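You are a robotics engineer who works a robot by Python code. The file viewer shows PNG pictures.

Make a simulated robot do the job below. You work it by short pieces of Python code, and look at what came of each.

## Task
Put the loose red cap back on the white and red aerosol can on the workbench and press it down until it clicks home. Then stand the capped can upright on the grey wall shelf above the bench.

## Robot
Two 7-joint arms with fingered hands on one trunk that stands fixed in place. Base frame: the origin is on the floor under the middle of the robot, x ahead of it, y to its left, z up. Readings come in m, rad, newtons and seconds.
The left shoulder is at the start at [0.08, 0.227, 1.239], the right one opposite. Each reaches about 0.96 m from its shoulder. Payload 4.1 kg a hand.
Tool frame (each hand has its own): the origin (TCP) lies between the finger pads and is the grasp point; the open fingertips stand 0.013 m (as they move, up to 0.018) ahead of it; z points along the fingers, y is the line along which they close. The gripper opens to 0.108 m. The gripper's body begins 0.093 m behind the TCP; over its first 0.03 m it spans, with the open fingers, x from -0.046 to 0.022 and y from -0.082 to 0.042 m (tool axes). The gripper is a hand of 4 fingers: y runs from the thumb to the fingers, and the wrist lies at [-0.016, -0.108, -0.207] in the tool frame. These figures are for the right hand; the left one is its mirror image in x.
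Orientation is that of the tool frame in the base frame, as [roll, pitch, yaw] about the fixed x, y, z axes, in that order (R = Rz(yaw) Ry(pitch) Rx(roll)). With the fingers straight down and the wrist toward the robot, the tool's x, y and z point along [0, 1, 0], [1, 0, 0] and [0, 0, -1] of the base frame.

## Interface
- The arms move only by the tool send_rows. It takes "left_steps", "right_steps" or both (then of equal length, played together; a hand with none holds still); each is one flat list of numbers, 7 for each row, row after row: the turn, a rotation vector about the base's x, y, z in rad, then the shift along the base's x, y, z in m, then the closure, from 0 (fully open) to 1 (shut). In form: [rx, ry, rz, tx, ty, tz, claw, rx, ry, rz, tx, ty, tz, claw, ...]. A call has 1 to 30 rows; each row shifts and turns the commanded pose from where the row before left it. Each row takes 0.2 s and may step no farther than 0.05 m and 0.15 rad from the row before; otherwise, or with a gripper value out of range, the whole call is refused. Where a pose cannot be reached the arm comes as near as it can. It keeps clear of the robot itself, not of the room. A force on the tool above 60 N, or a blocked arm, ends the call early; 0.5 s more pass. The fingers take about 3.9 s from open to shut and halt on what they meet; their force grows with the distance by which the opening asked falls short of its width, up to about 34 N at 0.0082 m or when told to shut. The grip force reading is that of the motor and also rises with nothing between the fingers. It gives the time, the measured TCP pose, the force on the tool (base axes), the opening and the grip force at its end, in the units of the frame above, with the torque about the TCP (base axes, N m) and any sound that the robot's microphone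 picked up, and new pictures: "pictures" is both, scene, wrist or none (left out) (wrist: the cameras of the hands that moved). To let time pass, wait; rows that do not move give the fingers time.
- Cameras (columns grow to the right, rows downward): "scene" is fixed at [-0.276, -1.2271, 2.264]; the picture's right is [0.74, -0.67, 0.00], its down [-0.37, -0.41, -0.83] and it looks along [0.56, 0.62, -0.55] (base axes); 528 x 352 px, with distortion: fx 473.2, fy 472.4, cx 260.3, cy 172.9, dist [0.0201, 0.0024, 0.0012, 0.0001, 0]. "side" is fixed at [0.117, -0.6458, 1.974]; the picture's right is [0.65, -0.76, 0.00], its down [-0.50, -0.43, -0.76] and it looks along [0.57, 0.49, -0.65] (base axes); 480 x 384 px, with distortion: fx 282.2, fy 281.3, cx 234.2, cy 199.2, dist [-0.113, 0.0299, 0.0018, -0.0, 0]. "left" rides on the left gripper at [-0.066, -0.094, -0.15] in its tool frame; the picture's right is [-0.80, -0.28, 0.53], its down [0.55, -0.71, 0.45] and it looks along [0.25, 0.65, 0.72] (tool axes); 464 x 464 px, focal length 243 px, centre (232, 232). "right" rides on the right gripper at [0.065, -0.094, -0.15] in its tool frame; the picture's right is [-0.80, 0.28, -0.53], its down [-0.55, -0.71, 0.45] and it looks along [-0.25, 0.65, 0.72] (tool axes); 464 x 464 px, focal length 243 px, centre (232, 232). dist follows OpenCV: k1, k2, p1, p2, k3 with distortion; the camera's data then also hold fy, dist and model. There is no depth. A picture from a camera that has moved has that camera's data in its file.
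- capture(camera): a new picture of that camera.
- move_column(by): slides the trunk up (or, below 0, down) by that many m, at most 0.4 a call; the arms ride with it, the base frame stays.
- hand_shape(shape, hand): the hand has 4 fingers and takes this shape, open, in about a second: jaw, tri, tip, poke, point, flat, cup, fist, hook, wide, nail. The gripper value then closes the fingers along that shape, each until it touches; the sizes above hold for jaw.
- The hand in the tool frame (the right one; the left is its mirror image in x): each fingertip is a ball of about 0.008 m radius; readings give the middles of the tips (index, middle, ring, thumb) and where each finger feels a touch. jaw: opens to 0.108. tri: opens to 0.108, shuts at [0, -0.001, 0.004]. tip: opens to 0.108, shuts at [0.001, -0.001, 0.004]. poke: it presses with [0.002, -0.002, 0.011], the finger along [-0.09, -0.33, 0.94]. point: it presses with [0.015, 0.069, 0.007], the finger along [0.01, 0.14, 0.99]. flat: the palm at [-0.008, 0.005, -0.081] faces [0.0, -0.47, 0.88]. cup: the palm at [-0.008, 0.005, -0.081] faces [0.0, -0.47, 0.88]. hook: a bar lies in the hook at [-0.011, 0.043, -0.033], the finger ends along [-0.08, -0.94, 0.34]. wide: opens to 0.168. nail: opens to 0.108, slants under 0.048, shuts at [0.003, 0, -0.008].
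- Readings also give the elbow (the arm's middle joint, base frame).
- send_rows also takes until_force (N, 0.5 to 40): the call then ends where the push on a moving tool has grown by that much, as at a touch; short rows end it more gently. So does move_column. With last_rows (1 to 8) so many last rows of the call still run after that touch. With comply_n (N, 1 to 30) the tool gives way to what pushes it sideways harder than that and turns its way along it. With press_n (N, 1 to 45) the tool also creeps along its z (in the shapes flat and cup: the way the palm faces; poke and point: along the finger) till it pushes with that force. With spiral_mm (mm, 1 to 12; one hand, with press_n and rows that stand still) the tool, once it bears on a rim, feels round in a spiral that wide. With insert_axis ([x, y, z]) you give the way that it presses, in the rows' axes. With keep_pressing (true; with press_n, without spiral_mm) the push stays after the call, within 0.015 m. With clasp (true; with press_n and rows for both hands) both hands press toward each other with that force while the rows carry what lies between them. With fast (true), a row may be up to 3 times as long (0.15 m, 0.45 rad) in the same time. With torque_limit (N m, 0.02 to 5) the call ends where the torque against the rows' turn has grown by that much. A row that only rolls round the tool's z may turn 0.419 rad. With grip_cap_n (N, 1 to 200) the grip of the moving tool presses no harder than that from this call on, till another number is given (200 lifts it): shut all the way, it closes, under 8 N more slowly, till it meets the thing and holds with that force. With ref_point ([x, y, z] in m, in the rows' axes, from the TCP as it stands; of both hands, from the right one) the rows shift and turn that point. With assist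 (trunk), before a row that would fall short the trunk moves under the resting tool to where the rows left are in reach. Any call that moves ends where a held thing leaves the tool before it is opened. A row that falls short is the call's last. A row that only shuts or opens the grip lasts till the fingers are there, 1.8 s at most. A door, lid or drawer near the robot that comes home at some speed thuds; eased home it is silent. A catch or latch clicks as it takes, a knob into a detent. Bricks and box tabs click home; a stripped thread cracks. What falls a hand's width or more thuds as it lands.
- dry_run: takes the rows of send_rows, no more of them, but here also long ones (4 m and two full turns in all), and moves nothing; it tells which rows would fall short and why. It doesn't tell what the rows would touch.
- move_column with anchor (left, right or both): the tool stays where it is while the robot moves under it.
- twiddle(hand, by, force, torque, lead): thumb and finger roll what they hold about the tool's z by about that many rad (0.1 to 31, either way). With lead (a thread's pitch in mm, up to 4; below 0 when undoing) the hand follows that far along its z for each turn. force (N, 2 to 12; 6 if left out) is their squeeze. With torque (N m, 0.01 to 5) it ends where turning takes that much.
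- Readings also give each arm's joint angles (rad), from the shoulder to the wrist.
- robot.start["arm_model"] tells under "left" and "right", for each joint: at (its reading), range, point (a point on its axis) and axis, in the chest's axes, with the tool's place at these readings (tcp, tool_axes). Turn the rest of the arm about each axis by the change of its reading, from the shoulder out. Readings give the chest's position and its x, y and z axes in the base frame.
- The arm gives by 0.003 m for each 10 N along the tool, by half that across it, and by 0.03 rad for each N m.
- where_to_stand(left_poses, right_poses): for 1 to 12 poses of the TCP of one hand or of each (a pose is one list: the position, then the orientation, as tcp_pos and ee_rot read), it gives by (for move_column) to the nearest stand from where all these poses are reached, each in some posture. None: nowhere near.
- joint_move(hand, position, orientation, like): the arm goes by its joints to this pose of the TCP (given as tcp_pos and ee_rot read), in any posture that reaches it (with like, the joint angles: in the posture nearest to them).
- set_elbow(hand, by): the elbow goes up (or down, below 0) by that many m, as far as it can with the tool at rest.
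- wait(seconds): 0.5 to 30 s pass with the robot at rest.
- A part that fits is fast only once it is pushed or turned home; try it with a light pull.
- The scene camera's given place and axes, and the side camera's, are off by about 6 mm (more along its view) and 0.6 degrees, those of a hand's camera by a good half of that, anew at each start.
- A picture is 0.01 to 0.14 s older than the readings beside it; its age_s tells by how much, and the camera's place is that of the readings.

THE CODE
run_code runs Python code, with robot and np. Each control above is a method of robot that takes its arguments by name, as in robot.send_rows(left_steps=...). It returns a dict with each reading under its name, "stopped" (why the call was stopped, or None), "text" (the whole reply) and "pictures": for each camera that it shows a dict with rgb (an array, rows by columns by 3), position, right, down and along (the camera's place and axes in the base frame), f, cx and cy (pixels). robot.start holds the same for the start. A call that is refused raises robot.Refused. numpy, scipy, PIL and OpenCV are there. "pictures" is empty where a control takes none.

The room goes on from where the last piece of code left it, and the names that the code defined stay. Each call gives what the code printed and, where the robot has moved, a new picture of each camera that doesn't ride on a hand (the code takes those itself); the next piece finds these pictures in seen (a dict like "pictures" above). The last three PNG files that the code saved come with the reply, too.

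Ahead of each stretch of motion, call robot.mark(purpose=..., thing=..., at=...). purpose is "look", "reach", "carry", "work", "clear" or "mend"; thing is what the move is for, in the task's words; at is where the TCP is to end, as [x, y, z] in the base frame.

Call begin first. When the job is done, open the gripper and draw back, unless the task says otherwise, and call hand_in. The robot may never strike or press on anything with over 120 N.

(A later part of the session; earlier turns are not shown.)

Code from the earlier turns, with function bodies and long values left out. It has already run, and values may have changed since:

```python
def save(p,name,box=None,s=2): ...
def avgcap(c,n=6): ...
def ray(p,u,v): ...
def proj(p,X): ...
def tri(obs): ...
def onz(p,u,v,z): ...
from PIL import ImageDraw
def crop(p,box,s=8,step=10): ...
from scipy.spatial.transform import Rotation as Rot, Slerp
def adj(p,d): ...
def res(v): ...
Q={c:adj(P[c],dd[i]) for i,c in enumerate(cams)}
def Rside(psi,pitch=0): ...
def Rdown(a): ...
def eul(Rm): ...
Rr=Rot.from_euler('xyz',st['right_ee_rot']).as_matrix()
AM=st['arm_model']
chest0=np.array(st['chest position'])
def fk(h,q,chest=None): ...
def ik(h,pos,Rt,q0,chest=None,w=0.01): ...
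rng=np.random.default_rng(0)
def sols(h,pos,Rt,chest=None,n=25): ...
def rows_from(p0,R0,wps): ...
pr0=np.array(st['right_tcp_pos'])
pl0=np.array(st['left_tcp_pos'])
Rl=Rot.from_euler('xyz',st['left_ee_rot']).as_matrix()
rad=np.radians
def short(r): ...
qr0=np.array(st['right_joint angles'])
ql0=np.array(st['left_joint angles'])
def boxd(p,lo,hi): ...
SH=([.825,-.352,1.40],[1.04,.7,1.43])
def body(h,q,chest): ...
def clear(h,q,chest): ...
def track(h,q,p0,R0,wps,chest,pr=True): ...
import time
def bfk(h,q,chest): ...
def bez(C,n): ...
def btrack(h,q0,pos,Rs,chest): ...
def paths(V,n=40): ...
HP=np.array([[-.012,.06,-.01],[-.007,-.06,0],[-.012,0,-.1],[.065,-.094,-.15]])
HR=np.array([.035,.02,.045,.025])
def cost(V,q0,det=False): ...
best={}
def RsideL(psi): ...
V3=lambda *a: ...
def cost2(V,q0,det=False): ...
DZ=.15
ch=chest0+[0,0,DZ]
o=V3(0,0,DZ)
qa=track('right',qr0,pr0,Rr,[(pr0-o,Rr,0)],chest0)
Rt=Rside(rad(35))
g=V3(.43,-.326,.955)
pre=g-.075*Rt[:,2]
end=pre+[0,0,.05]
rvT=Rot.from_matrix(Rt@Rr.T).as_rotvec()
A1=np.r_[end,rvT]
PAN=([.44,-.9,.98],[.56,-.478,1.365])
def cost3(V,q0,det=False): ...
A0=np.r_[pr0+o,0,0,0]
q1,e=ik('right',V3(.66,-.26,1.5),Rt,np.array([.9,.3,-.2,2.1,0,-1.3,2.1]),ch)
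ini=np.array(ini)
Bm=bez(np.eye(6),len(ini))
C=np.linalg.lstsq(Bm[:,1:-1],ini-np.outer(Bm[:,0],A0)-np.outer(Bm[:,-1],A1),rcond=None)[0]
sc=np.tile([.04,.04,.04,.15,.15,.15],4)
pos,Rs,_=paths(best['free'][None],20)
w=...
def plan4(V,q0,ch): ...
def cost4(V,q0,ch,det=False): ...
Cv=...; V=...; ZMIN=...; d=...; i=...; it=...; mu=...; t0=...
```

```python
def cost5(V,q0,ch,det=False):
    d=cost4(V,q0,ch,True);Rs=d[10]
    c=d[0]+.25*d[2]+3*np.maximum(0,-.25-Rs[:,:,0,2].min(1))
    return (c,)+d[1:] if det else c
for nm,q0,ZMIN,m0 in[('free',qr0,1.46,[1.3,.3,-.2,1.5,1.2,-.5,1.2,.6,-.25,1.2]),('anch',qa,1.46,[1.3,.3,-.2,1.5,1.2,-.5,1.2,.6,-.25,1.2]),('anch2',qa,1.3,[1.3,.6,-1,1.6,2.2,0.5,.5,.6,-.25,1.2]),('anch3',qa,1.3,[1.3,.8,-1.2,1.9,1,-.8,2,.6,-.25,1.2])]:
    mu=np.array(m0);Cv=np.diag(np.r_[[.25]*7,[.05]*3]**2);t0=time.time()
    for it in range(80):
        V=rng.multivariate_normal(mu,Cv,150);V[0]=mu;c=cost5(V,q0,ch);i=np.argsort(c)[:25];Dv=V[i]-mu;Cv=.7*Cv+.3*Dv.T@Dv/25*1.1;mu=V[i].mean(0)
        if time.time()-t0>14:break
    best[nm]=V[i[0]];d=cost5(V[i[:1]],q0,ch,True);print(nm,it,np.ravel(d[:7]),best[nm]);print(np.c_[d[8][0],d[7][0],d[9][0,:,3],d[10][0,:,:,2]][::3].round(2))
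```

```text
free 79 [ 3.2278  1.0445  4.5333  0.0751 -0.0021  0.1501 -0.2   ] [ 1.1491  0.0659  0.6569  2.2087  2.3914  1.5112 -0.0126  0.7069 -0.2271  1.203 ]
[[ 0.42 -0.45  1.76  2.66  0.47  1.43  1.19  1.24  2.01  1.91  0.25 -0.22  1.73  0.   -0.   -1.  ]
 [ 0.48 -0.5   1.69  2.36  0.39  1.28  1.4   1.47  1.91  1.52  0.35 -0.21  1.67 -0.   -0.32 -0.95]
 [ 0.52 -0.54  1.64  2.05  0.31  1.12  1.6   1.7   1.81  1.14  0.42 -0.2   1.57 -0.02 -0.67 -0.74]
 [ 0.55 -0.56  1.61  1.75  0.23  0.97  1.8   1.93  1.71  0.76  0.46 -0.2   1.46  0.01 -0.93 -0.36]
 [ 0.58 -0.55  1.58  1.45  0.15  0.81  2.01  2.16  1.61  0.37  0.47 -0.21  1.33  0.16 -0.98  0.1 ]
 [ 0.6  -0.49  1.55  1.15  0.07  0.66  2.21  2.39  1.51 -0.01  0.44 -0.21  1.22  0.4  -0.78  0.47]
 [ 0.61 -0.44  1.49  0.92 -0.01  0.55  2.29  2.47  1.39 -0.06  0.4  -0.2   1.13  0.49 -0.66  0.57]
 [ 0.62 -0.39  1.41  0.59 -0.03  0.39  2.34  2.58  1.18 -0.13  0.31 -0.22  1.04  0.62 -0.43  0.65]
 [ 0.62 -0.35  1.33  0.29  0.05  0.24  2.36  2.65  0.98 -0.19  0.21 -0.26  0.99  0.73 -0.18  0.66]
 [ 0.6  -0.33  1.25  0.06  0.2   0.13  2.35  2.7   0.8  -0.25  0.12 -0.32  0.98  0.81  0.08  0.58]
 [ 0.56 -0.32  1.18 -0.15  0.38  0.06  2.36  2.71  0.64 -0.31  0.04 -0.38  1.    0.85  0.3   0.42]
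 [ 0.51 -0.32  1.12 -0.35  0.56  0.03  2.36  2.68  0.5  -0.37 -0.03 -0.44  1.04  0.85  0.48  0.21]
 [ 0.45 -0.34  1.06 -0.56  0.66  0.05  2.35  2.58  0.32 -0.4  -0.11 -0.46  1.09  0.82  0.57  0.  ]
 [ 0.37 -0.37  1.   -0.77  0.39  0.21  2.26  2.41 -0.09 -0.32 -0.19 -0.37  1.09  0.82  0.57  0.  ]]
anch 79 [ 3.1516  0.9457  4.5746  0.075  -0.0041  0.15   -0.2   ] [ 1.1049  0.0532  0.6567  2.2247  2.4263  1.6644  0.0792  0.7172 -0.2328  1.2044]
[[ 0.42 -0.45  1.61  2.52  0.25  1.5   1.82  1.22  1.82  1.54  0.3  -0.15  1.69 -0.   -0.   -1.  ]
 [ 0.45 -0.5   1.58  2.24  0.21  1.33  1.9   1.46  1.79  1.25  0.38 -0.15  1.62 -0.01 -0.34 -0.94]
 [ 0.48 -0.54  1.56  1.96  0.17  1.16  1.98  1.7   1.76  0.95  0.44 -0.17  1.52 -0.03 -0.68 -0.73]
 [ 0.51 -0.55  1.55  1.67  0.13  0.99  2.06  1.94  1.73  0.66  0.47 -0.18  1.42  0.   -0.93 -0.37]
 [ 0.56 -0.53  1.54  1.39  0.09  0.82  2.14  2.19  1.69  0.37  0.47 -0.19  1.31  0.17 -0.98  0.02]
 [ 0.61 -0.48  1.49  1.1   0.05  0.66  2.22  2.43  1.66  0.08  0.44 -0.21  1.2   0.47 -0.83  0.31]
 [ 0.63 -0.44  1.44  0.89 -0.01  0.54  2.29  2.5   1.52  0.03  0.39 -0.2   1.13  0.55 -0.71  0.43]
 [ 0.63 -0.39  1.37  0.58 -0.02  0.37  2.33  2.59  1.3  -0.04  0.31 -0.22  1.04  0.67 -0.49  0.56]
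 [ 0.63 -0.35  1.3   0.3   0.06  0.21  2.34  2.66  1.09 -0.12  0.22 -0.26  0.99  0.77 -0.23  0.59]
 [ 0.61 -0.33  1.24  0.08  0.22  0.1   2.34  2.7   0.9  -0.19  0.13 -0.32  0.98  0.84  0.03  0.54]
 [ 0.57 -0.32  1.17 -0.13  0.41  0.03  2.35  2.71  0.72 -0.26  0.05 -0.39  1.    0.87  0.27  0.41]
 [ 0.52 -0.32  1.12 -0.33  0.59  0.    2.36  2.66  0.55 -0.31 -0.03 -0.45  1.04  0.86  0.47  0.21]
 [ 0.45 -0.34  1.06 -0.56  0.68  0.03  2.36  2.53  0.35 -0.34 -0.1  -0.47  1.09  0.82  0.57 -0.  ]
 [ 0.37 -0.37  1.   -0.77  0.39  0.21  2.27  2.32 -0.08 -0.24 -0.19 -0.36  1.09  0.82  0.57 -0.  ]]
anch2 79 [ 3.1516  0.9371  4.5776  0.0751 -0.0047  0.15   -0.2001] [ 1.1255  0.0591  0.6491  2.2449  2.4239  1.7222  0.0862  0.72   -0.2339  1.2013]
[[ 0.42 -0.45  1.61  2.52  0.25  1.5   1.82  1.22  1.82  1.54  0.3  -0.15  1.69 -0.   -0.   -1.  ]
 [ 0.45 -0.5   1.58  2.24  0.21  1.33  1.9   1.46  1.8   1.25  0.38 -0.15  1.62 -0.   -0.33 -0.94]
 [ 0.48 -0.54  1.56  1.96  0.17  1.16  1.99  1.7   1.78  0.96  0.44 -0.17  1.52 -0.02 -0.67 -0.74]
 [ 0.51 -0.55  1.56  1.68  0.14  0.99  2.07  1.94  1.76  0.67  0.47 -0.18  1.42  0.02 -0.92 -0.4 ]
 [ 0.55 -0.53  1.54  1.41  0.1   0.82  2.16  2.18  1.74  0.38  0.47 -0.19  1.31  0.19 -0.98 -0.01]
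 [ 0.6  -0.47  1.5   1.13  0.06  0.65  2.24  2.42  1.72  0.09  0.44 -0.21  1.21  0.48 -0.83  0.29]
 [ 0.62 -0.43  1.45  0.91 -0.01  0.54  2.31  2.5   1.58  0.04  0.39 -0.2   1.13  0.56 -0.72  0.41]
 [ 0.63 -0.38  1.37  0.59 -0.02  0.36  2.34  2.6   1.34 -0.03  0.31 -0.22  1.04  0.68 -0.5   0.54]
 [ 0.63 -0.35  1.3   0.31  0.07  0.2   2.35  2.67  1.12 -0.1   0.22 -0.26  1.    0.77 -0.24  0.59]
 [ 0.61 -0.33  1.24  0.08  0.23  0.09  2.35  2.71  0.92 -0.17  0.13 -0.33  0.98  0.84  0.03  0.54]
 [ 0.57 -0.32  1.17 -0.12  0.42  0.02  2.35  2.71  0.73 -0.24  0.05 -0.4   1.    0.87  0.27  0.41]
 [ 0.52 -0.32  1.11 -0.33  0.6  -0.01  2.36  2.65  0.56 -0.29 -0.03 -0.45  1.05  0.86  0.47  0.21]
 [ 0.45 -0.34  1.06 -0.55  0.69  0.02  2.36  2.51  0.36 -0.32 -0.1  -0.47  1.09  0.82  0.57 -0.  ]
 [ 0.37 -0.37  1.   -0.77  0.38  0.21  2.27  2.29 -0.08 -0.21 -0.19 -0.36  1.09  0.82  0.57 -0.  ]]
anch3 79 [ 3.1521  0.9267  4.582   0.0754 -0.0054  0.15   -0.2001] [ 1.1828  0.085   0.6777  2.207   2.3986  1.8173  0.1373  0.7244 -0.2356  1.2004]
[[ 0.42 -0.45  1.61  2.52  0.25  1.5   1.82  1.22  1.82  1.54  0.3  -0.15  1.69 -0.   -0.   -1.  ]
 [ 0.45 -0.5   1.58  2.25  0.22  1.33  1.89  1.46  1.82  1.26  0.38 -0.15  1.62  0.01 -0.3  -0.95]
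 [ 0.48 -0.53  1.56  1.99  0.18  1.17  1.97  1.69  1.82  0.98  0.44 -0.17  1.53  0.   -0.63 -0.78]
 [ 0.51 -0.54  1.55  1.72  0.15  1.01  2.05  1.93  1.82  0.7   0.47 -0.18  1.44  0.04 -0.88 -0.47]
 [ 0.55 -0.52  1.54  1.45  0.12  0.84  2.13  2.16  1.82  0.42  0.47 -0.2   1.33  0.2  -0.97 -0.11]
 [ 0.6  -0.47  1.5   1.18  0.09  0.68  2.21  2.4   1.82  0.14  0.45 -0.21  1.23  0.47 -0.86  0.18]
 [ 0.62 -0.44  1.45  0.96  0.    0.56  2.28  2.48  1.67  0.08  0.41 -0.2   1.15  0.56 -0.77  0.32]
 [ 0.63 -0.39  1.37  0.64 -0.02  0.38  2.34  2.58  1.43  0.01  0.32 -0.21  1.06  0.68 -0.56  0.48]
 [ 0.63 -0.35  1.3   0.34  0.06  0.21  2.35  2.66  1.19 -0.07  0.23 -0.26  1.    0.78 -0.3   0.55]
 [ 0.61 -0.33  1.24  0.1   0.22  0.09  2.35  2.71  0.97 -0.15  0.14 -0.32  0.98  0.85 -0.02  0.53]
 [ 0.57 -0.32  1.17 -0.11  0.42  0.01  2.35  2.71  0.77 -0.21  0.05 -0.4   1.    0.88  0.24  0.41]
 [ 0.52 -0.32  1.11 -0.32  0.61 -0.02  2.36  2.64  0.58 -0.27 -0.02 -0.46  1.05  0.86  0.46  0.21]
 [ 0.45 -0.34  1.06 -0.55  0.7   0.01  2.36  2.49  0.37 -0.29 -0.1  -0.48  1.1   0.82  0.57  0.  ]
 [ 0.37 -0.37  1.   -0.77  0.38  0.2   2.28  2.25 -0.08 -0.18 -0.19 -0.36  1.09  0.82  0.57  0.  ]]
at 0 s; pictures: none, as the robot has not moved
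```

```python
DZ=.17;o=V3(0,0,DZ);ch=chest0+o
qa=track('right',qr0,pr0,Rr,[(pr0-o,Rr,0)],chest0);qla=track('left',ql0,pl0,Rl,[(pl0-o,Rl,0)],chest0)
print(short(robot.dry_run(left_steps=[0,0,0,0,0,-DZ,0],right_steps=[0,0,0,0,0,-DZ,0])))
Rt=Rside(rad(30));g=V3(.43,-.326,.955);end=V3(.43,-.326,1.12)
mu=best['anch'].copy();Cv=np.diag(np.r_[[.15]*7,[.05]*3]**2);t0=time.time();ZMIN=1.47
for it in range(80):
    V=rng.multivariate_normal(mu,Cv,150);V[0]=mu;c=cost5(V,qa,ch);i=np.argsort(c)[:25];Dv=V[i]-mu;Cv=.7*Cv+.3*Dv.T@Dv/25*1.1;mu=V[i].mean(0)
bv=V[i[0]];d=cost5(bv[None],qa,ch,True);print(np.ravel(d[:7]),bv);print(np.c_[d[8][0],d[7][0],d[9][0,:,3],d[10][0,:,:,2]][::3].round(2))
q=track('right',d[7][0,-1],end,Rt,[(g,Rt,0),(V3(.45,-.31,1.08),Rt,0),(V3(.62,-.2,1.3),Rside(rad(26)),0),(V3(.73,-.1,1.53),Rside(rad(22)),0),(V3(.92,-.03,1.53),Rside(rad(20)),0),(V3(.92,-.03,1.505),Rside(rad(20)),0),(V3(.76,-.09,1.52),Rside(rad(20)),0)],ch)
q=track('left',qla,pl0,Rl,[(V3(.568,-.2125,1.05),Rdown(rad(-20)),0),(V3(.568,-.2125,.91),Rdown(rad(-20)),0),(V3(.55,-.22,1.08),Rdown(rad(-25)),0),(V3(.43,-.326,1.1),Rdown(rad(-45)),0),(V3(.43,-.326,1.03),Rdown(rad(-45)),0),(V3(.43,-.326,1.11),Rdown(rad(-45)),0),(V3(.5,.15,1.15),Rdown(rad(-10)),0)],ch)
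```

```text
[ 0.423 -0.451  1.438] [2.51 0.23 1.51 1.88 1.23 1.79 1.5 ] elb [ 0.31 -0.14  1.54] err 0.0 [0.059 0.33  0.401]
[0.488 0.008 1.487] [ 2.43  0.86 -1.25  1.65  1.88 -1.76  1.37] elb [0.3  0.32 1.54] err 0.0 [0.478 0.257 0.399]
{'every row is in reach': ''}
[ 3.3113  0.8423  4.5466  0.075   0.0303  0.0248 -0.2001] [ 0.8433 -0.0278  0.5343  2.3653  2.6295  1.5394 -0.5133  0.5628 -0.2444  1.1321]
[[ 0.42 -0.45  1.61  2.51  0.23  1.51  1.88  1.23  1.79  1.5   0.31 -0.14  1.71 -0.   -0.   -1.  ]
 [ 0.45 -0.52  1.58  2.17  0.18  1.32  1.98  1.51  1.74  1.1   0.4  -0.15  1.61 -0.02 -0.45 -0.89]
 [ 0.48 -0.56  1.57  1.84  0.13  1.12  2.07  1.79  1.69  0.69  0.45 -0.16  1.5  -0.03 -0.85 -0.53]
 [ 0.52 -0.55  1.57  1.51  0.08  0.92  2.17  2.07  1.64  0.29  0.47 -0.18  1.37  0.1  -0.99 -0.02]
 [ 0.58 -0.5   1.54  1.18  0.02  0.73  2.27  2.35  1.59 -0.11  0.44 -0.19  1.24  0.43 -0.82  0.38]
 [ 0.63 -0.4   1.47  0.84 -0.03  0.53  2.37  2.63  1.54 -0.51  0.38 -0.2   1.13  0.79 -0.39  0.47]
 [ 0.62 -0.37  1.41  0.63 -0.06  0.45  2.44  2.7   1.42 -0.54  0.32 -0.2   1.07  0.83 -0.29  0.48]
 [ 0.6  -0.34  1.34  0.32 -0.05  0.32  2.48  2.79  1.21 -0.57  0.22 -0.22  1.01  0.87 -0.12  0.47]
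 [ 0.57 -0.32  1.27  0.07  0.03  0.2   2.49  2.83  1.01 -0.6   0.13 -0.26  0.99  0.9   0.04  0.43]
 [ 0.55 -0.3   1.22 -0.12  0.14  0.12  2.47  2.84  0.84 -0.63  0.05 -0.3   0.99  0.92  0.19  0.35]
 [ 0.52 -0.3   1.18 -0.26  0.27  0.08  2.46  2.84  0.7  -0.66 -0.01 -0.34  1.01  0.91  0.32  0.25]
 [ 0.49 -0.3   1.15 -0.38  0.42  0.06  2.46  2.83  0.6  -0.71 -0.05 -0.39  1.04  0.89  0.43  0.12]
 [ 0.46 -0.31  1.13 -0.49  0.55  0.08  2.48  2.83  0.52 -0.73 -0.09 -0.43  1.08  0.87  0.5   0.  ]
 [ 0.43 -0.33  1.12 -0.61  0.54  0.13  2.49  2.81  0.41 -0.68 -0.13 -0.43  1.1   0.87  0.5   0.  ]]
[ 0.43  -0.326  0.955] [-0.58  0.19  0.14  2.04  2.53 -0.11 -0.68] elb [-0.13 -0.3   1.04] err 0.0 [0.059 0.455 0.028]
[ 0.45 -0.31  1.08] [-0.56  0.45  0.06  2.38  2.72  0.35 -0.7 ] elb [-0.12 -0.4   1.07] err 0.0 [0.063 0.459 0.036]
[ 0.62 -0.2   1.3 ] [ 0.36  0.5  -0.15  2.45  2.86  1.34 -0.96] elb [ 0.24 -0.41  1.07] err 0.016 [0.079 0.191 0.147]
[ 0.73 -0.1   1.53] [ 1.09  0.25 -0.1   2.02  2.8   1.64 -1.21] elb [ 0.44 -0.26  1.23] err 0.0 [0.099 0.086 0.154]
[ 0.92 -0.03  1.53] [ 1.38  0.13 -0.11  1.15  2.63  1.15 -0.93] elb [ 0.47 -0.18  1.33] err 0.0 [0.153 0.043 0.284]
[ 0.92  -0.03   1.505] [ 1.34  0.12 -0.12  1.18  2.61  1.14 -0.91] elb [ 0.46 -0.18  1.31] err 0.0 [0.225 0.018 0.36 ]
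[ 0.76 -0.09  1.52] [ 1.1   0.22 -0.13  1.92  2.74  1.57 -1.16] elb [ 0.44 -0.24  1.23] err 0.0 [0.163 0.019 0.282]
[ 0.568 -0.212  1.05 ] [ 1.65  0.18 -1.81  1.68  0.8  -1.08  1.85] elb [0.47 0.15 1.39] err 0.0 [0.212 0.207 0.155]
[ 0.568 -0.212  0.91 ] [ 1.42  0.05 -1.96  1.42  0.6  -0.96  1.9 ] elb [0.45 0.13 1.29] err 0.0 [0.212 0.289 0.015]
[ 0.55 -0.22  1.08] [ 1.71  0.21 -1.79  1.75  0.83 -1.06  1.8 ] elb [0.47 0.16 1.42] err 0.0 [0.212 0.288 0.024]
[ 0.43  -0.326  1.1  ] [ 1.8   0.   -1.71  1.74  0.86 -0.99  1.67] elb [0.44 0.07 1.43] err 0.0 [0.087 0.289 0.186]
[ 0.43  -0.326  1.03 ] [ 1.68 -0.06 -1.81  1.66  0.73 -0.96  1.72] elb [0.44 0.07 1.38] err 0.0 [0.087 0.316 0.135]
[ 0.43  -0.326  1.11 ] [ 1.82  0.01 -1.7   1.75  0.88 -1.    1.67] elb [0.44 0.07 1.44] err 0.0 [0.087 0.316 0.144]
[0.5  0.15 1.15] [ 1.67  1.2  -1.95  2.51  0.59 -1.13  1.86] elb [0.35 0.5  1.49] err 0.026 [0.097 0.287 0.216]
at 0 s; pictures: scene, side
```

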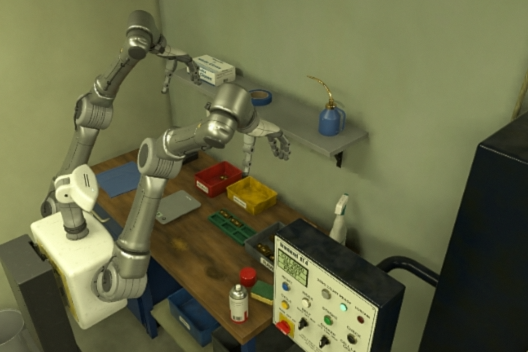

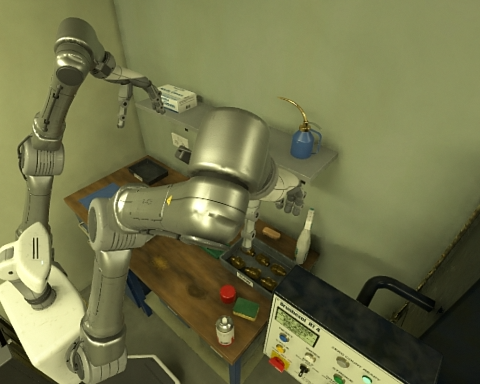

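```python
print('pipe',tri([(Q['scene'],394,262),(Q['side'],380,281),(Q['right'],249,258)]))
DZ=.21;o=V3(0,0,DZ);ch=chest0+o
qa=track('right',qr0,pr0,Rr,[(pr0-o,Rr,0)],chest0);qla=track('left',ql0,pl0,Rl,[(pl0-o,Rl,0)],chest0)
print(short(robot.dry_run(left_steps=[0,0,0,0,0,-DZ,0],right_steps=[0,0,0,0,0,-DZ,0])))
Rt=Rside(rad(22));g=V3(.43,-.326,.955);end=V3(.43,-.326,1.12)
mu=best['anch'].copy();Cv=np.diag(np.r_[[.15]*7,[.05]*3]**2);t0=time.time();ZMIN=1.5
for it in range(80):
    V=rng.multivariate_normal(mu,Cv,150);V[0]=mu;c=cost5(V,qa,ch);i=np.argsort(c)[:25];Dv=V[i]-mu;Cv=.7*Cv+.3*Dv.T@Dv/25*1.1;mu=V[i].mean(0)
bv=V[i[0]];d=cost5(bv[None],qa,ch,True);print(np.ravel(d[:7]),bv);print(np.c_[d[8][0],d[7][0],d[9][0,:,3],d[10][0,:,:,2]][::3].round(2))
q=track('right',d[7][0,-1],end,Rt,[(g,Rt,0),(V3(.45,-.31,1.08),Rt,0),(V3(.65,-.18,1.3),Rt,0),(V3(.73,-.1,1.53),Rt,0),(V3(.92,-.03,1.53),Rt,0),(V3(.92,-.03,1.505),Rt,0),(V3(.76,-.09,1.52),Rt,0)],ch)
def circ(c,r,n=60,Rm=np.eye(3)):
    t=np.linspace(0,2*np.pi,n);return np.array(c)+np.c_[r*np.cos(t),r*np.sin(t),0*t]@Rm.T
def over(p,box,s,curves,step=10):
    im=crop(p,box,s,step);dr=ImageDraw.Draw(im)
    for C in curves:
        uv=(proj(p,C)-box[:2]+.5)*s
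        for u,v in uv: dr.ellipse([u-1,v-1,u+1,v+1],fill='cyan')
    return im
cv=[circ([.4302,-.3259,.881],.0325),circ([.4302,-.3259,1.005],.0325),circ([.5684,-.2125,.881],.031),circ([.5684,-.2125,.926],.031)]
over(Q['scene'],(205,250,295,345),10,cv).save('a.png');over(Q['side'],(195,270,285,365),10,cv).save('b.png');over(Q['right'],(20,245,140,375),8,cv).save('c.png')
```

```text
pipe (array([ 0.8036, -0.6804,  1.1751]), [array([ 1. , -1.5]), array([-0.9,  1.7]), array([-0.1, -0.2])])
[ 0.423 -0.451  1.398] [2.47 0.2  1.54 2.   1.26 1.75 1.42] elb [ 0.32 -0.13  1.52] err 0.0 [0.02  0.329 0.4  ]
[0.488 0.008 1.447] [ 2.39  0.9  -1.26  1.79  1.87 -1.7   1.45] elb [0.3  0.34 1.53] err 0.0 [0.458 0.249 0.398]
{'every row is in reach': ''}
[ 2.9914  0.936   4.4792  0.0751  0.0323  0.1026 -0.2001] [ 0.773  -0.0328  0.5376  2.3651  2.6743  1.4213 -0.9034  0.6176 -0.2423  1.1431]
[[ 0.42 -0.45  1.61  2.47  0.2   1.54  2.    1.26  1.75  1.42  0.32 -0.13  1.73 -0.   -0.   -1.  ]
 [ 0.44 -0.53  1.59  2.13  0.16  1.34  2.07  1.54  1.68  0.95  0.41 -0.14  1.64 -0.04 -0.52 -0.85]
 [ 0.46 -0.58  1.59  1.79  0.11  1.14  2.15  1.82  1.62  0.49  0.46 -0.16  1.52 -0.04 -0.91 -0.4 ]
 [ 0.51 -0.57  1.61  1.45  0.06  0.94  2.22  2.11  1.55  0.03  0.47 -0.18  1.38  0.16 -0.98  0.15]
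 [ 0.58 -0.5   1.59  1.11  0.01  0.74  2.29  2.39  1.49 -0.44  0.43 -0.19  1.26  0.55 -0.68  0.48]
 [ 0.64 -0.39  1.5   0.77 -0.03  0.54  2.37  2.67  1.42 -0.9   0.36 -0.2   1.15  0.89 -0.19  0.41]
 [ 0.63 -0.37  1.44  0.58 -0.08  0.46  2.4   2.71  1.29 -0.9   0.3  -0.2   1.1   0.91 -0.12  0.39]
 [ 0.62 -0.34  1.36  0.31 -0.1   0.33  2.41  2.75  1.09 -0.89  0.21 -0.2   1.05  0.93 -0.02  0.36]
 [ 0.6  -0.32  1.29  0.09 -0.07  0.23  2.39  2.76  0.91 -0.88  0.13 -0.22  1.03  0.95  0.08  0.3 ]
 [ 0.58 -0.3   1.23 -0.08 -0.01  0.15  2.37  2.76  0.75 -0.89  0.07 -0.24  1.03  0.96  0.17  0.24]
 [ 0.55 -0.3   1.19 -0.23  0.07  0.1   2.36  2.75  0.63 -0.9   0.01 -0.27  1.03  0.95  0.25  0.16]
 [ 0.52 -0.3   1.15 -0.35  0.17  0.08  2.37  2.76  0.53 -0.91 -0.04 -0.3   1.05  0.94  0.32  0.08]
 [ 0.48 -0.31  1.13 -0.48  0.26  0.08  2.39  2.76  0.44 -0.91 -0.09 -0.33  1.07  0.93  0.37  0.  ]
 [ 0.43 -0.33  1.12 -0.62  0.26  0.13  2.41  2.75  0.32 -0.86 -0.14 -0.32  1.1   0.93  0.37  0.  ]]
[ 0.43  -0.326  0.955] [-0.55 -0.04  0.24  1.92  2.53 -0.22 -0.84] elb [-0.11 -0.22  1.07] err 0.0 [0.059 0.461 0.028]
[ 0.45 -0.31  1.08] [-0.57  0.17  0.09  2.29  2.66  0.23 -0.86] elb [-0.12 -0.29  1.08] err 0.0 [0.063 0.465 0.038]
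[ 0.65 -0.18  1.3 ] [ 0.25  0.07 -0.04  2.32  2.73  1.05 -1.27] elb [ 0.2  -0.26  1.05] err 0.0 [0.078 0.171 0.147]
[ 0.73 -0.1   1.53] [ 0.94 -0.04  0.07  2.08  2.65  1.44 -1.45] elb [ 0.4  -0.17  1.2 ] err 0.0 [0.219 0.082 0.158]
[ 0.92 -0.03  1.53] [ 1.27 -0.03  0.13  1.24  2.49  1.   -1.11] elb [ 0.45 -0.14  1.31] err 0.0 [0.239 0.043 0.255]
[ 0.92  -0.03   1.505] [ 1.22 -0.04  0.12  1.25  2.48  0.98 -1.09] elb [ 0.44 -0.14  1.3 ] err 0.0 [0.259 0.018 0.346]
[ 0.76 -0.09  1.52] [ 0.95 -0.04  0.06  1.97  2.63  1.35 -1.4 ] elb [ 0.4  -0.17  1.21] err 0.0 [0.241 0.019 0.255]
at 0 s; pictures: scene, side, a.png, b.png, c.png
```

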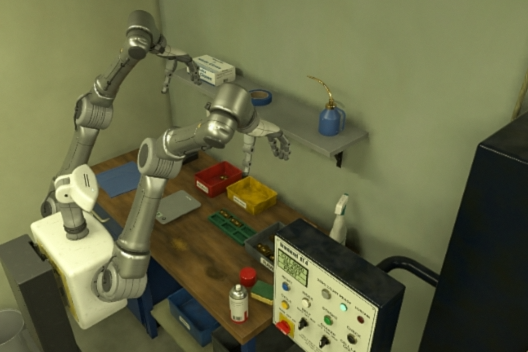

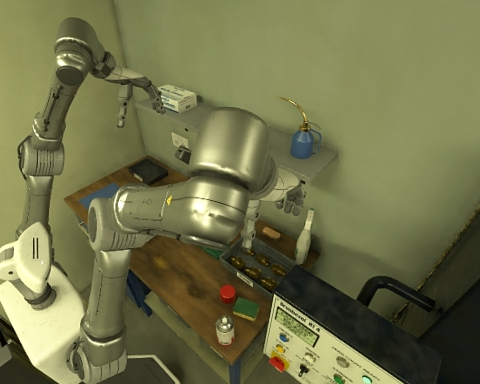

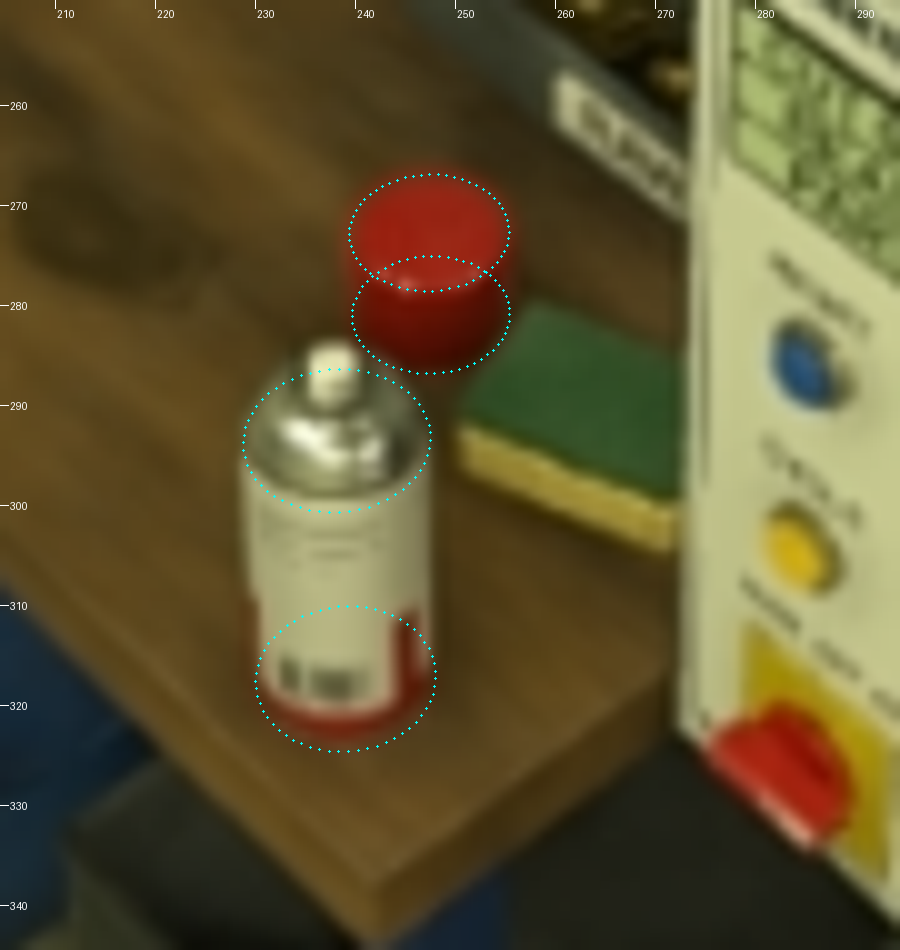

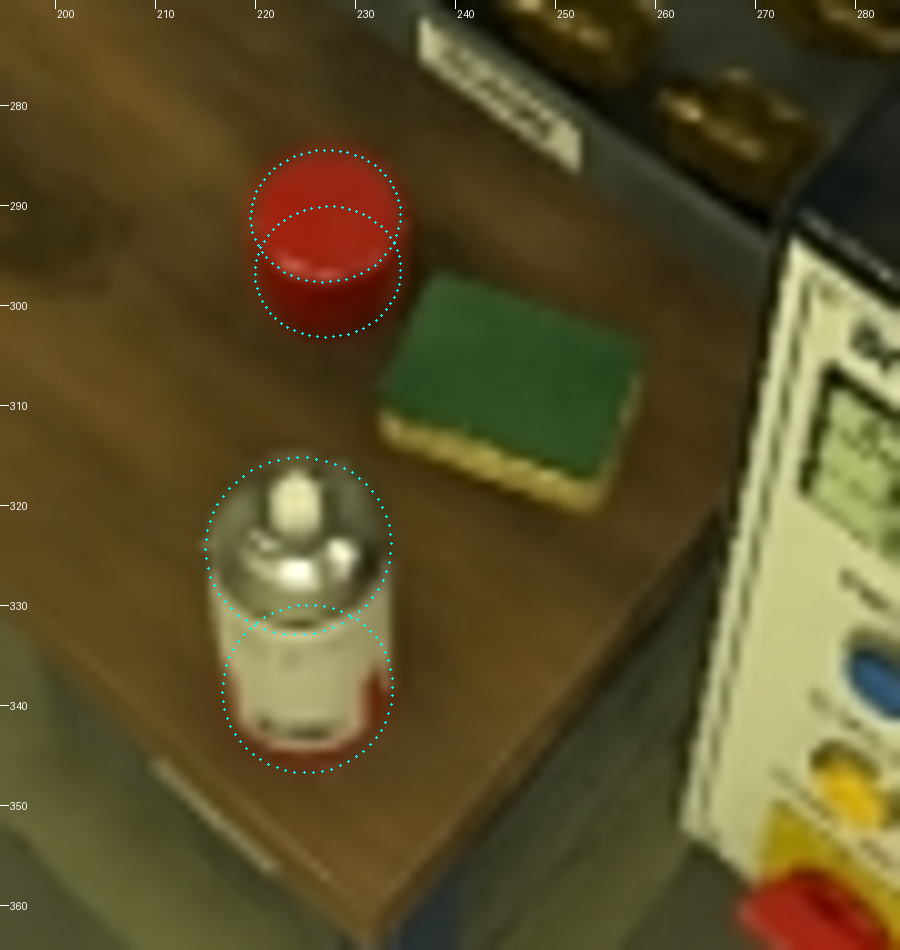

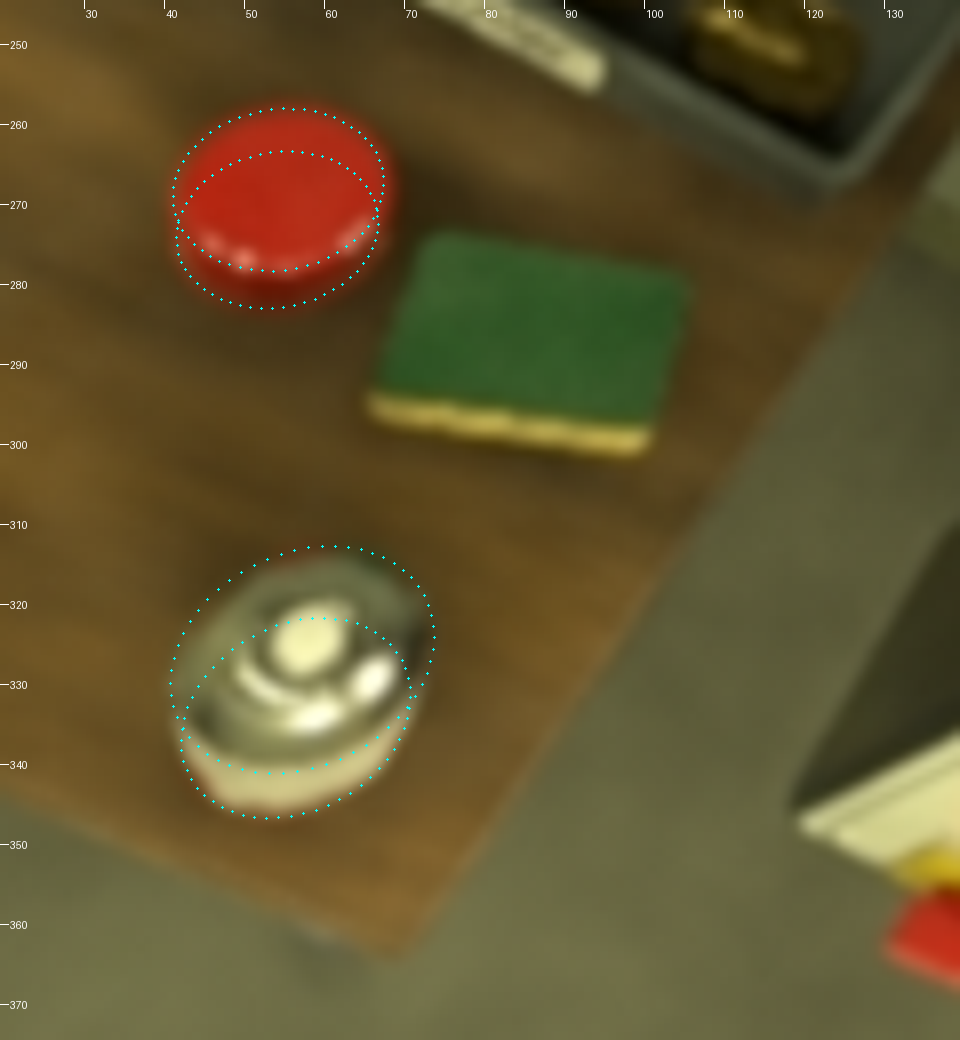

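```python
q1=np.array([.82,-.01,.54,2.36,2.62,1.48,-.68])
p1,T1,_,_=fk('right',q1,chest0+[0,0,.2]);T1=Rot.from_matrix(T1).as_matrix();print(p1,T1)
robot.mark(purpose='reach',thing='white and red aerosol can',at=[.43,-.326,.955])
r=robot.move_column(by=0.2,anchor='both');print(r['text'])
if not r['stopped']:
    try:
        r=robot.joint_move(hand='right',position=p1.tolist(),orientation=eul(T1),like=q1.tolist());print(r['text'])
    except robot.Refused as e: print('refused',e)
```

```text
[ 0.628  -0.4071  1.5033] [[-0.5352  0.1931  0.8223]
 [-0.7255 -0.6037 -0.3304]
 [ 0.4326 -0.7735  0.4632]]
time: 2.6
left_tcp_pos: [0.4867, 0.008, 1.6551]
left_ee_rot: [-3.139, -0.002, 1.57]
left_wrist_force: [0.2, -0.4, 0.3]
left_moment: [0.0, 0.0, 0.01]
left_grip_width: 0.1077
left_grasp_force: 0.1
left_shape: jaw
left_fingertips: [[-0.0083, 0.0603, 0.0043], [0.009, 0.0614, 0.0041], [0.028, 0.0617, -0.0004], [0.007, -0.0613, 0.0016]]
left_joint angles: [2.487, 0.824, -1.237, 1.497, 1.894, -1.827, 1.285]
left_elbow: [0.2845, 0.3035, 1.6827]
right_tcp_pos: [0.4226, -0.4495, 1.6092]
right_ee_rot: [-3.137, -0.002, 1.571]
right_wrist_force: [-0.5, -0.6, 0.6]
right_moment: [0.02, 0.01, -0.04]
right_grip_width: 0.1077
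right_grasp_force: 0.1
right_shape: jaw
right_fingertips: [[0.0089, 0.0614, 0.0037], [-0.0096, 0.0622, 0.0039], [-0.0281, 0.0622, 0.0003], [-0.0065, -0.0604, 0.002]]
right_joint angles: [2.552, 0.271, 1.473, 1.747, 1.203, 1.852, 1.58]
right_elbow: [0.2933, -0.1514, 1.6773]
right hand out of reach, approached as far as the arm can: row 1
trunk travel left (down, up): [-0.833, 0.107]
chest position: [0.0031, -0.0006, 1.3251]
chest axes: [[1.0, 0.0, -0.0031], [0.0, 1.0, 0.0006], [0.0031, -0.0006, 1.0]]
refused it found no way there; nothing moved
at 3 s; pictures: scene, side
```

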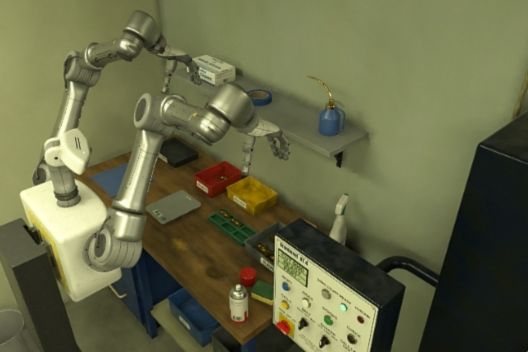

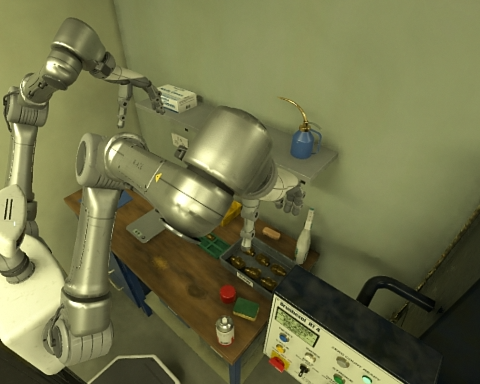

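```python
def state(r):
    global pr,Rr,pl,Rl,qr,ql,ch,last
    last=r
    pr=np.array(r['right_tcp_pos']);pl=np.array(r['left_tcp_pos']);Rr=Rot.from_euler('xyz',r['right_ee_rot']).as_matrix();Rl=Rot.from_euler('xyz',r['left_ee_rot']).as_matrix()
    qr=np.array(r['right_joint angles']);ql=np.array(r['left_joint angles']);ch=np.array(r['chest position'])
state(r)
for dv in [(0,0,-.02),(0,0,-.08),(0,.03,0),(0,.08,0),(0,-.05,-.05)]:
    print(dv,short(robot.dry_run(right_steps=[0,0,0,*dv,0])))
qq,e=ik('right',p1,T1,q1,ch);print(qq,e)
for t in np.linspace(0,1,9):
    q=qr+(qq-qr)*t;p=fk('right',q,ch)[0];print(p,q.round(2),np.linalg.norm(p-(pr+(p1-pr)*t)).round(3),clear('right',q,ch))
w=[(fk('right',qr+(q1-qr)*t,ch)[0],Rot.from_matrix(fk('right',qr+(q1-qr)*t,ch)[1]).as_matrix(),0) for t in np.linspace(0,1,9)[1:]]
print(short(robot.dry_run(right_steps=rows_from(pr,Rr,w))))
track('right',qr,pr,Rr,w,ch)
```

```text
(0, 0, -0.02) {'every row is in reach': ''}
(0, 0, -0.08) {'every row is in reach': ''}
(0, 0.03, 0) {'every row is in reach': ''}
(0, 0.08, 0) {'right hand would fall short': "row 1 (row 1: the arm would meet the robot's body; short by 0.029 m and 0.0 rad; another posture of the arm reaches the last pose; with assist the robot looks for a place from which the rows are in reach)"}
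(0, -0.05, -0.05) {'every row is in reach': ''}
[ 1.0182  0.0633  0.5525  2.3067  2.567   1.6084 -0.7533] 4.167261406414461e-05
[ 0.4165 -0.4484  1.609 ] [2.55 0.27 1.47 1.75 1.2  1.85 1.58] 0.006 [0.23, 0.385, 0.503]
[ 0.4393 -0.4892  1.5852] [2.36 0.25 1.36 1.82 1.37 1.82 1.29] 0.047 [0.207, 0.364, 0.499]
[ 0.4568 -0.5255  1.5711] [2.17 0.22 1.24 1.89 1.54 1.79 1.  ] 0.089 [0.189, 0.351, 0.495]
[ 0.4736 -0.5518  1.5672] [1.98 0.19 1.13 1.96 1.71 1.76 0.71] 0.121 [0.173, 0.326, 0.486]
[ 0.4944 -0.5624  1.5702] [1.79 0.17 1.01 2.03 1.88 1.73 0.41] 0.138 [0.158, 0.293, 0.459]
[ 0.5227 -0.5533  1.5734] [1.59 0.14 0.9  2.1  2.06 1.7  0.12] 0.137 [0.141, 0.284, 0.413]
[ 0.5582 -0.5231  1.5681] [ 1.4   0.12  0.78  2.17  2.23  1.67 -0.17] 0.114 [0.121, 0.262, 0.338]
[ 0.5961 -0.473   1.5461] [ 1.21  0.09  0.67  2.24  2.4   1.64 -0.46] 0.068 [0.098, 0.218, 0.265]
[ 0.628  -0.4071  1.5033] [ 1.02  0.06  0.55  2.31  2.57  1.61 -0.75] 0.0 [0.084, 0.175, 0.197]
{'every row is in reach': ''}
[ 0.444 -0.492  1.578] [2.46 0.22 1.49 1.82 1.29 1.65 1.33] elb [ 0.32 -0.14  1.65] err 0.0 [0.199 0.358 0.501]
[ 0.465 -0.53   1.557] [2.37 0.15 1.51 1.9  1.39 1.46 1.04] elb [ 0.35 -0.12  1.62] err 0.0 [0.172 0.34  0.499]
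[ 0.483 -0.557  1.545] [2.26 0.06 1.52 1.98 1.52 1.27 0.71] elb [ 0.38 -0.1   1.58] err 0.0 [0.148 0.325 0.497]
[ 0.506 -0.568  1.54 ] [ 2.14 -0.04  1.52  2.07  1.69  1.11  0.33] elb [ 0.4  -0.07  1.52] err 0.0 [0.125 0.306 0.494]
[ 0.536 -0.557  1.534] [ 1.98 -0.16  1.51  2.16  1.92  1.01 -0.09] elb [ 0.42 -0.05  1.45] err 0.0 [0.1   0.279 0.472]
[ 0.572 -0.525  1.516] [ 1.78 -0.28  1.45  2.23  2.18  0.97 -0.51] elb [ 0.42 -0.03  1.37] err 0.0 [0.073 0.243 0.416]
[ 0.606 -0.473  1.482] [ 1.54 -0.4   1.35  2.3   2.44  0.98 -0.91] elb [ 0.4  -0.02  1.28] err 0.0 [0.047 0.205 0.326]
[ 0.628 -0.406  1.428] [ 1.12 -0.4   1.01  2.37  2.63  1.12 -1.14] elb [ 0.38 -0.05  1.16] err 0.014 [0.032 0.182 0.205]
at 3 s; pictures: scene, side
```

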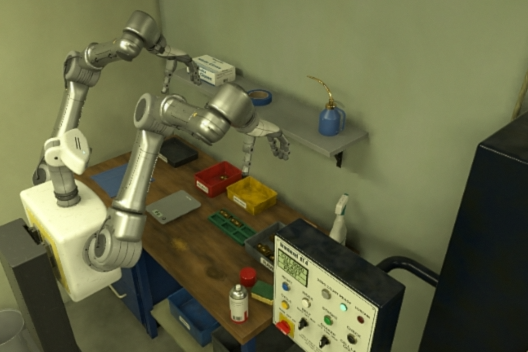

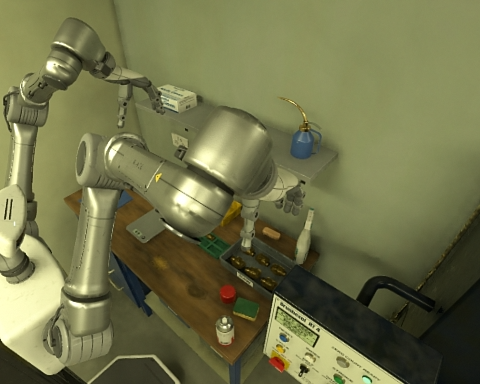

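```python
LB=body('left',ql,ch)
def interarm(q,ql_,ch):
    A=body('right',q,ch);B=body('left',ql_,ch)
    return min(np.linalg.norm(a-b)-ra-rb for a,ra in A for b,rb in B).round(3)
print([interarm(qr+(qq-qr)*t,ql,ch) for t in np.linspace(0,1,9)])
q=track('right',qr,pr,Rr,[(pr+[0,.05,0],Rr,0)],ch);print(interarm(q,ql,ch))
print(short(robot.dry_run(right_steps=[0,0,0,0,0,0,0, 0,0,0,0,.08,0,0],left_steps=[0,0,0,0,.3,-.1,0, 0,0,0,0,0,0,0])))
print(short(robot.dry_run(right_steps=[0,0,0,0,0,0,0, 0,0,0,0,.16,0,0],left_steps=[0,0,0,0,.3,-.1,0, 0,0,0,0,0,0,0])))
```

```text
[np.float64(0.094), np.float64(0.1), np.float64(0.113), np.float64(0.156), np.float64(0.209), np.float64(0.244), np.float64(0.247), np.float64(0.244), np.float64(0.244)]
[ 0.423 -0.4    1.609] [2.55 0.16 1.47 1.81 1.2  1.87 1.62] elb [ 0.29 -0.11  1.66] err 0.0 [0.23  0.37  0.503]
0.086
{'right hand would fall short': "row 2 (row 2: the arm would meet the robot's body; short by 0.027 m and 0.0 rad; another posture of the arm reaches the last pose; with assist the robot looks for a place from which the rows are in reach)"}
{'right hand would fall short': "row 2 (row 2: the arm would meet the robot's body; short by 0.107 m and 0.0 rad; another posture of the arm reaches the last pose; with assist the robot looks for a place from which the rows are in reach)"}
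at 3 s; pictures: scene, side
```

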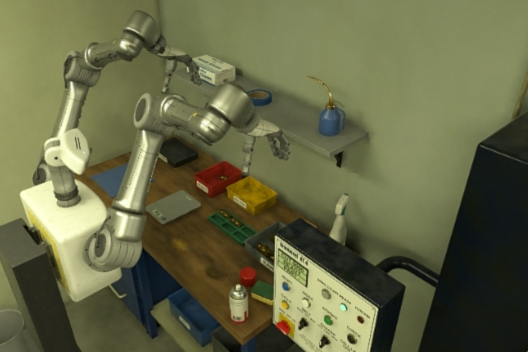

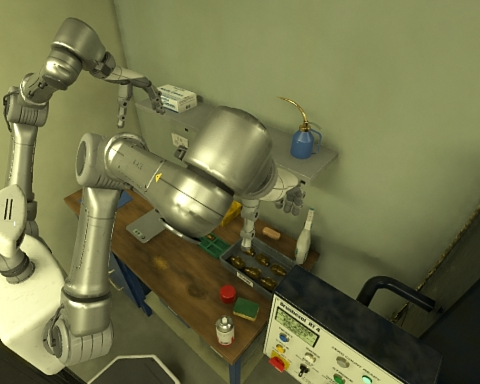

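```python
chF=chest0+[0,0,.21];Rt=Rside(rad(26))
cands=[[1.1,.25,.45,2.15,2.45,1.45,-.6],[1.2,.25,.6,2.05,2.35,1.4,-.5],[1.25,.2,.7,2.0,2.2,1.5,-.2],[1.0,.2,.4,2.2,2.4,1.3,-.6],[1.1,.2,.6,2.1,2.0,1.2,-.3]]
for c in cands:
    c=np.array(c);p,T,pts,_=fk('right',c,ch);T=Rot.from_matrix(T).as_matrix()
    print(c,p,T[:,2],'elb',pts[3],np.min([clear('right',qr+(c-qr)*t,ch) for t in np.linspace(0,1,12)],0))
    q=track('right',c,p,T,[(p-(chF-ch),T,0)],ch,False)
    pos=bez(np.array([p,[.66,-.25,1.48],[.62,-.25,1.14],end]),7)[1:];sl=Slerp([0,1],Rot.from_matrix([T,Rt]))
    track('right',q,p,T,[(pp,sl(min(1,(k+1)/5)).as_matrix(),0) for k,pp in enumerate(pos)]+[(g,Rt,0)],chF)
```

```text
[ 1.1   0.25  0.45  2.15  2.45  1.45 -0.6 ] [ 0.6238 -0.4426  1.6028] [ 0.6564 -0.3968  0.6416] elb [ 0.4433 -0.2737  1.1933] [0.132 0.222 0.243]
[ 0.635 -0.362  1.526] [ 0.67  0.12  0.26  2.34  2.48  1.29 -0.57] elb [ 0.34 -0.26  1.13] err 0.0 [0.124 0.164 0.185]
[ 0.632 -0.31   1.427] [ 0.4   0.14  0.1   2.39  2.52  1.17 -0.6 ] elb [ 0.26 -0.28  1.07] err 0.0 [0.107 0.157 0.16 ]
[ 0.612 -0.284  1.323] [ 0.14  0.24 -0.01  2.4   2.56  1.01 -0.6 ] elb [ 0.16 -0.33  1.05] err 0.0 [0.11  0.161 0.163]
[ 0.573 -0.28   1.227] [-0.09  0.38 -0.08  2.4   2.58  0.85 -0.59] elb [ 0.06 -0.38  1.05] err 0.0 [0.109 0.211 0.206]
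[ 0.513 -0.295  1.154] [-0.32  0.57 -0.1   2.42  2.61  0.71 -0.6 ] elb [-0.02 -0.44  1.1 ] err 0.0 [0.09  0.291 0.192]
[ 0.43  -0.326  1.12 ] [-0.61  0.51 -0.01  2.45  2.44  0.47 -0.44] elb [-0.13 -0.41  1.13] err 0.0 [0.059 0.374 0.186]
[ 0.43  -0.326  0.955] [-0.54 -0.1   0.28  1.97  2.04 -0.28 -0.39] elb [-0.1  -0.2   1.07] err 0.0 [0.059 0.458 0.028]
[ 1.2   0.25  0.6   2.05  2.35  1.4  -0.5 ] [ 0.6108 -0.5189  1.6131] [ 0.5376 -0.5806  0.6115] elb [ 0.4565 -0.267   1.2287] [0.119 0.257 0.279]
[ 0.628 -0.406  1.532] [ 0.74  0.03  0.38  2.31  2.39  1.25 -0.51] elb [ 0.36 -0.23  1.14] err 0.0 [0.106 0.182 0.196]
[ 0.628 -0.332  1.431] [ 0.42  0.01  0.18  2.37  2.44  1.11 -0.56] elb [ 0.26 -0.24  1.07] err 0.0 [0.086 0.164 0.158]
[ 0.61  -0.293  1.324] [ 0.13  0.12  0.03  2.39  2.5   0.95 -0.59] elb [ 0.15 -0.28  1.04] err 0.0 [0.093 0.166 0.159]
[ 0.572 -0.282  1.227] [-0.11  0.3  -0.05  2.39  2.57  0.8  -0.62] elb [ 0.06 -0.35  1.04] err 0.0 [0.106 0.214 0.203]
[ 0.513 -0.295  1.154] [-0.33  0.53 -0.07  2.41  2.65  0.68 -0.65] elb [-0.03 -0.43  1.09] err 0.0 [0.09  0.292 0.192]
[ 0.43  -0.326  1.12 ] [-0.62  0.47  0.02  2.44  2.5   0.43 -0.5 ] elb [-0.14 -0.4   1.12] err 0.0 [0.059 0.374 0.186]
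[ 0.43  -0.326  0.955] [-0.55 -0.06  0.25  1.96  2.16 -0.25 -0.48] elb [-0.1  -0.21  1.07] err 0.0 [0.059 0.458 0.028]
[ 1.25  0.2   0.7   2.    2.2   1.5  -0.2 ] [ 0.6038 -0.5605  1.5528] [ 0.3856 -0.8212  0.4206] elb [ 0.4613 -0.2458  1.2408] [0.103 0.244 0.291]
[ 0.624 -0.43   1.497] [ 0.79 -0.07  0.44  2.27  2.25  1.32 -0.26] elb [ 0.36 -0.19  1.16] err 0.0 [0.073 0.179 0.206]
[ 0.626 -0.345  1.413] [ 0.45 -0.09  0.19  2.35  2.3   1.15 -0.36] elb [ 0.26 -0.19  1.08] err 0.0 [0.068 0.167 0.16 ]
[ 0.609 -0.298  1.317] [ 0.14  0.04  0.02  2.38  2.4   0.99 -0.45] elb [ 0.16 -0.25  1.04] err 0.0 [0.091 0.171 0.161]
[ 0.572 -0.284  1.225] [-0.11  0.28 -0.07  2.39  2.51  0.83 -0.52] elb [ 0.06 -0.34  1.04] err 0.0 [0.106 0.222 0.198]
[ 0.513 -0.295  1.154] [-0.32  0.57 -0.1   2.42  2.61  0.71 -0.59] elb [-0.02 -0.44  1.1 ] err 0.0 [0.089 0.295 0.192]
[ 0.43  -0.326  1.12 ] [-0.61  0.51 -0.01  2.45  2.44  0.47 -0.43] elb [-0.13 -0.41  1.13] err 0.0 [0.059 0.374 0.186]
[ 0.43  -0.326  0.955] [-0.54 -0.1   0.28  1.97  2.03 -0.28 -0.38] elb [-0.1  -0.2   1.07] err 0.0 [0.059 0.458 0.028]
[ 1.   0.2  0.4  2.2  2.4  1.3 -0.6] [ 0.6201 -0.4199  1.5862] [ 0.6231 -0.3305  0.7089] elb [ 0.4252 -0.2645  1.1533] [0.129 0.213 0.203]
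[ 0.633 -0.349  1.516] [ 0.6   0.1   0.21  2.33  2.41  1.15 -0.56] elb [ 0.32 -0.26  1.11] err 0.0 [0.121 0.163 0.171]
[ 0.631 -0.303  1.423] [ 0.36  0.13  0.08  2.37  2.46  1.06 -0.6 ] elb [ 0.24 -0.28  1.07] err 0.0 [0.11  0.157 0.159]
[ 0.611 -0.281  1.321] [ 0.12  0.23 -0.02  2.39  2.52  0.93 -0.61] elb [ 0.15 -0.32  1.04] err 0.0 [0.113 0.161 0.166]
[ 0.573 -0.279  1.226] [-0.1   0.37 -0.08  2.39  2.57  0.81 -0.61] elb [ 0.06 -0.38  1.05] err 0.0 [0.109 0.21  0.207]
[ 0.513 -0.295  1.154] [-0.32  0.56 -0.09  2.41  2.62  0.7  -0.61] elb [-0.02 -0.44  1.09] err 0.0 [0.09  0.29  0.192]
[ 0.43  -0.326  1.12 ] [-0.61  0.5   0.    2.45  2.46  0.46 -0.46] elb [-0.13 -0.41  1.13] err 0.0 [0.059 0.374 0.186]
[ 0.43  -0.326  0.955] [-0.54 -0.08  0.27  1.97  2.08 -0.27 -0.42] elb [-0.1  -0.21  1.07] err 0.0 [0.059 0.458 0.028]
[ 1.1  0.2  0.6  2.1  2.   1.2 -0.3] [ 0.5434 -0.56    1.5835] [ 0.2344 -0.6837  0.6911] elb [ 0.4419 -0.2599  1.187 ] [0.102 0.251 0.237]
[ 0.589 -0.43   1.515] [ 0.66 -0.06  0.34  2.28  1.97  1.05 -0.27] elb [ 0.33 -0.2   1.12] err 0.0 [0.07  0.227 0.178]
[ 0.608 -0.345  1.422] [ 0.37 -0.1   0.13  2.33  2.03  0.93 -0.36] elb [ 0.23 -0.2   1.06] err 0.0 [0.051 0.188 0.16 ]
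[ 0.602 -0.298  1.32 ] [ 0.1   0.02 -0.01  2.35  2.19  0.83 -0.45] elb [ 0.14 -0.25  1.03] err 0.0 [0.07  0.19  0.167]
[ 0.57  -0.284  1.226] [-0.13  0.25 -0.08  2.37  2.4   0.76 -0.54] elb [ 0.05 -0.33  1.04] err 0.0 [0.1   0.223 0.197]
[ 0.512 -0.295  1.154] [-0.32  0.57 -0.09  2.42  2.61  0.71 -0.6 ] elb [-0.02 -0.44  1.1 ] err 0.0 [0.089 0.294 0.192]
[ 0.43  -0.326  1.12 ] [-0.61  0.51 -0.    2.45  2.45  0.47 -0.44] elb [-0.13 -0.41  1.13] err 0.0 [0.059 0.374 0.186]
[ 0.43  -0.326  0.955] [-0.54 -0.09  0.27  1.97  2.05 -0.27 -0.4 ] elb [-0.1  -0.2   1.07] err 0.0 [0.059 0.458 0.028]
at 3 s; pictures: none, as the robot has not moved
```

```python
robot.mark(purpose='reach',thing='white and red aerosol can',at=[.43,-.326,.955])
for c in [[1.03,.22,.42,2.18,2.5,1.5,-.65]]+cands:
    c=np.array(c);p,T,pts,_=fk('right',c,ch);T=Rot.from_matrix(T).as_matrix()
    try:
        r=robot.joint_move(hand='right',position=p.tolist(),orientation=eul(T),like=c.tolist());print(c,r['text']);state(r);break
    except robot.Refused as e: print('refused',c,e)
```

```text
refused [ 1.03  0.22  0.42  2.18  2.5   1.5  -0.65] it found no way there; nothing moved
refused [ 1.1   0.25  0.45  2.15  2.45  1.45 -0.6 ] it found no way there; nothing moved
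refused [ 1.2   0.25  0.6   2.05  2.35  1.4  -0.5 ] it found no way there; nothing moved
refused [ 1.25  0.2   0.7   2.    2.2   1.5  -0.2 ] it found no way there; nothing moved
refused [ 1.   0.2  0.4  2.2  2.4  1.3 -0.6] it found no way there; nothing moved
refused [ 1.1  0.2  0.6  2.1  2.   1.2 -0.3] it found no way there; nothing moved
at 3 s; pictures: scene, side
```

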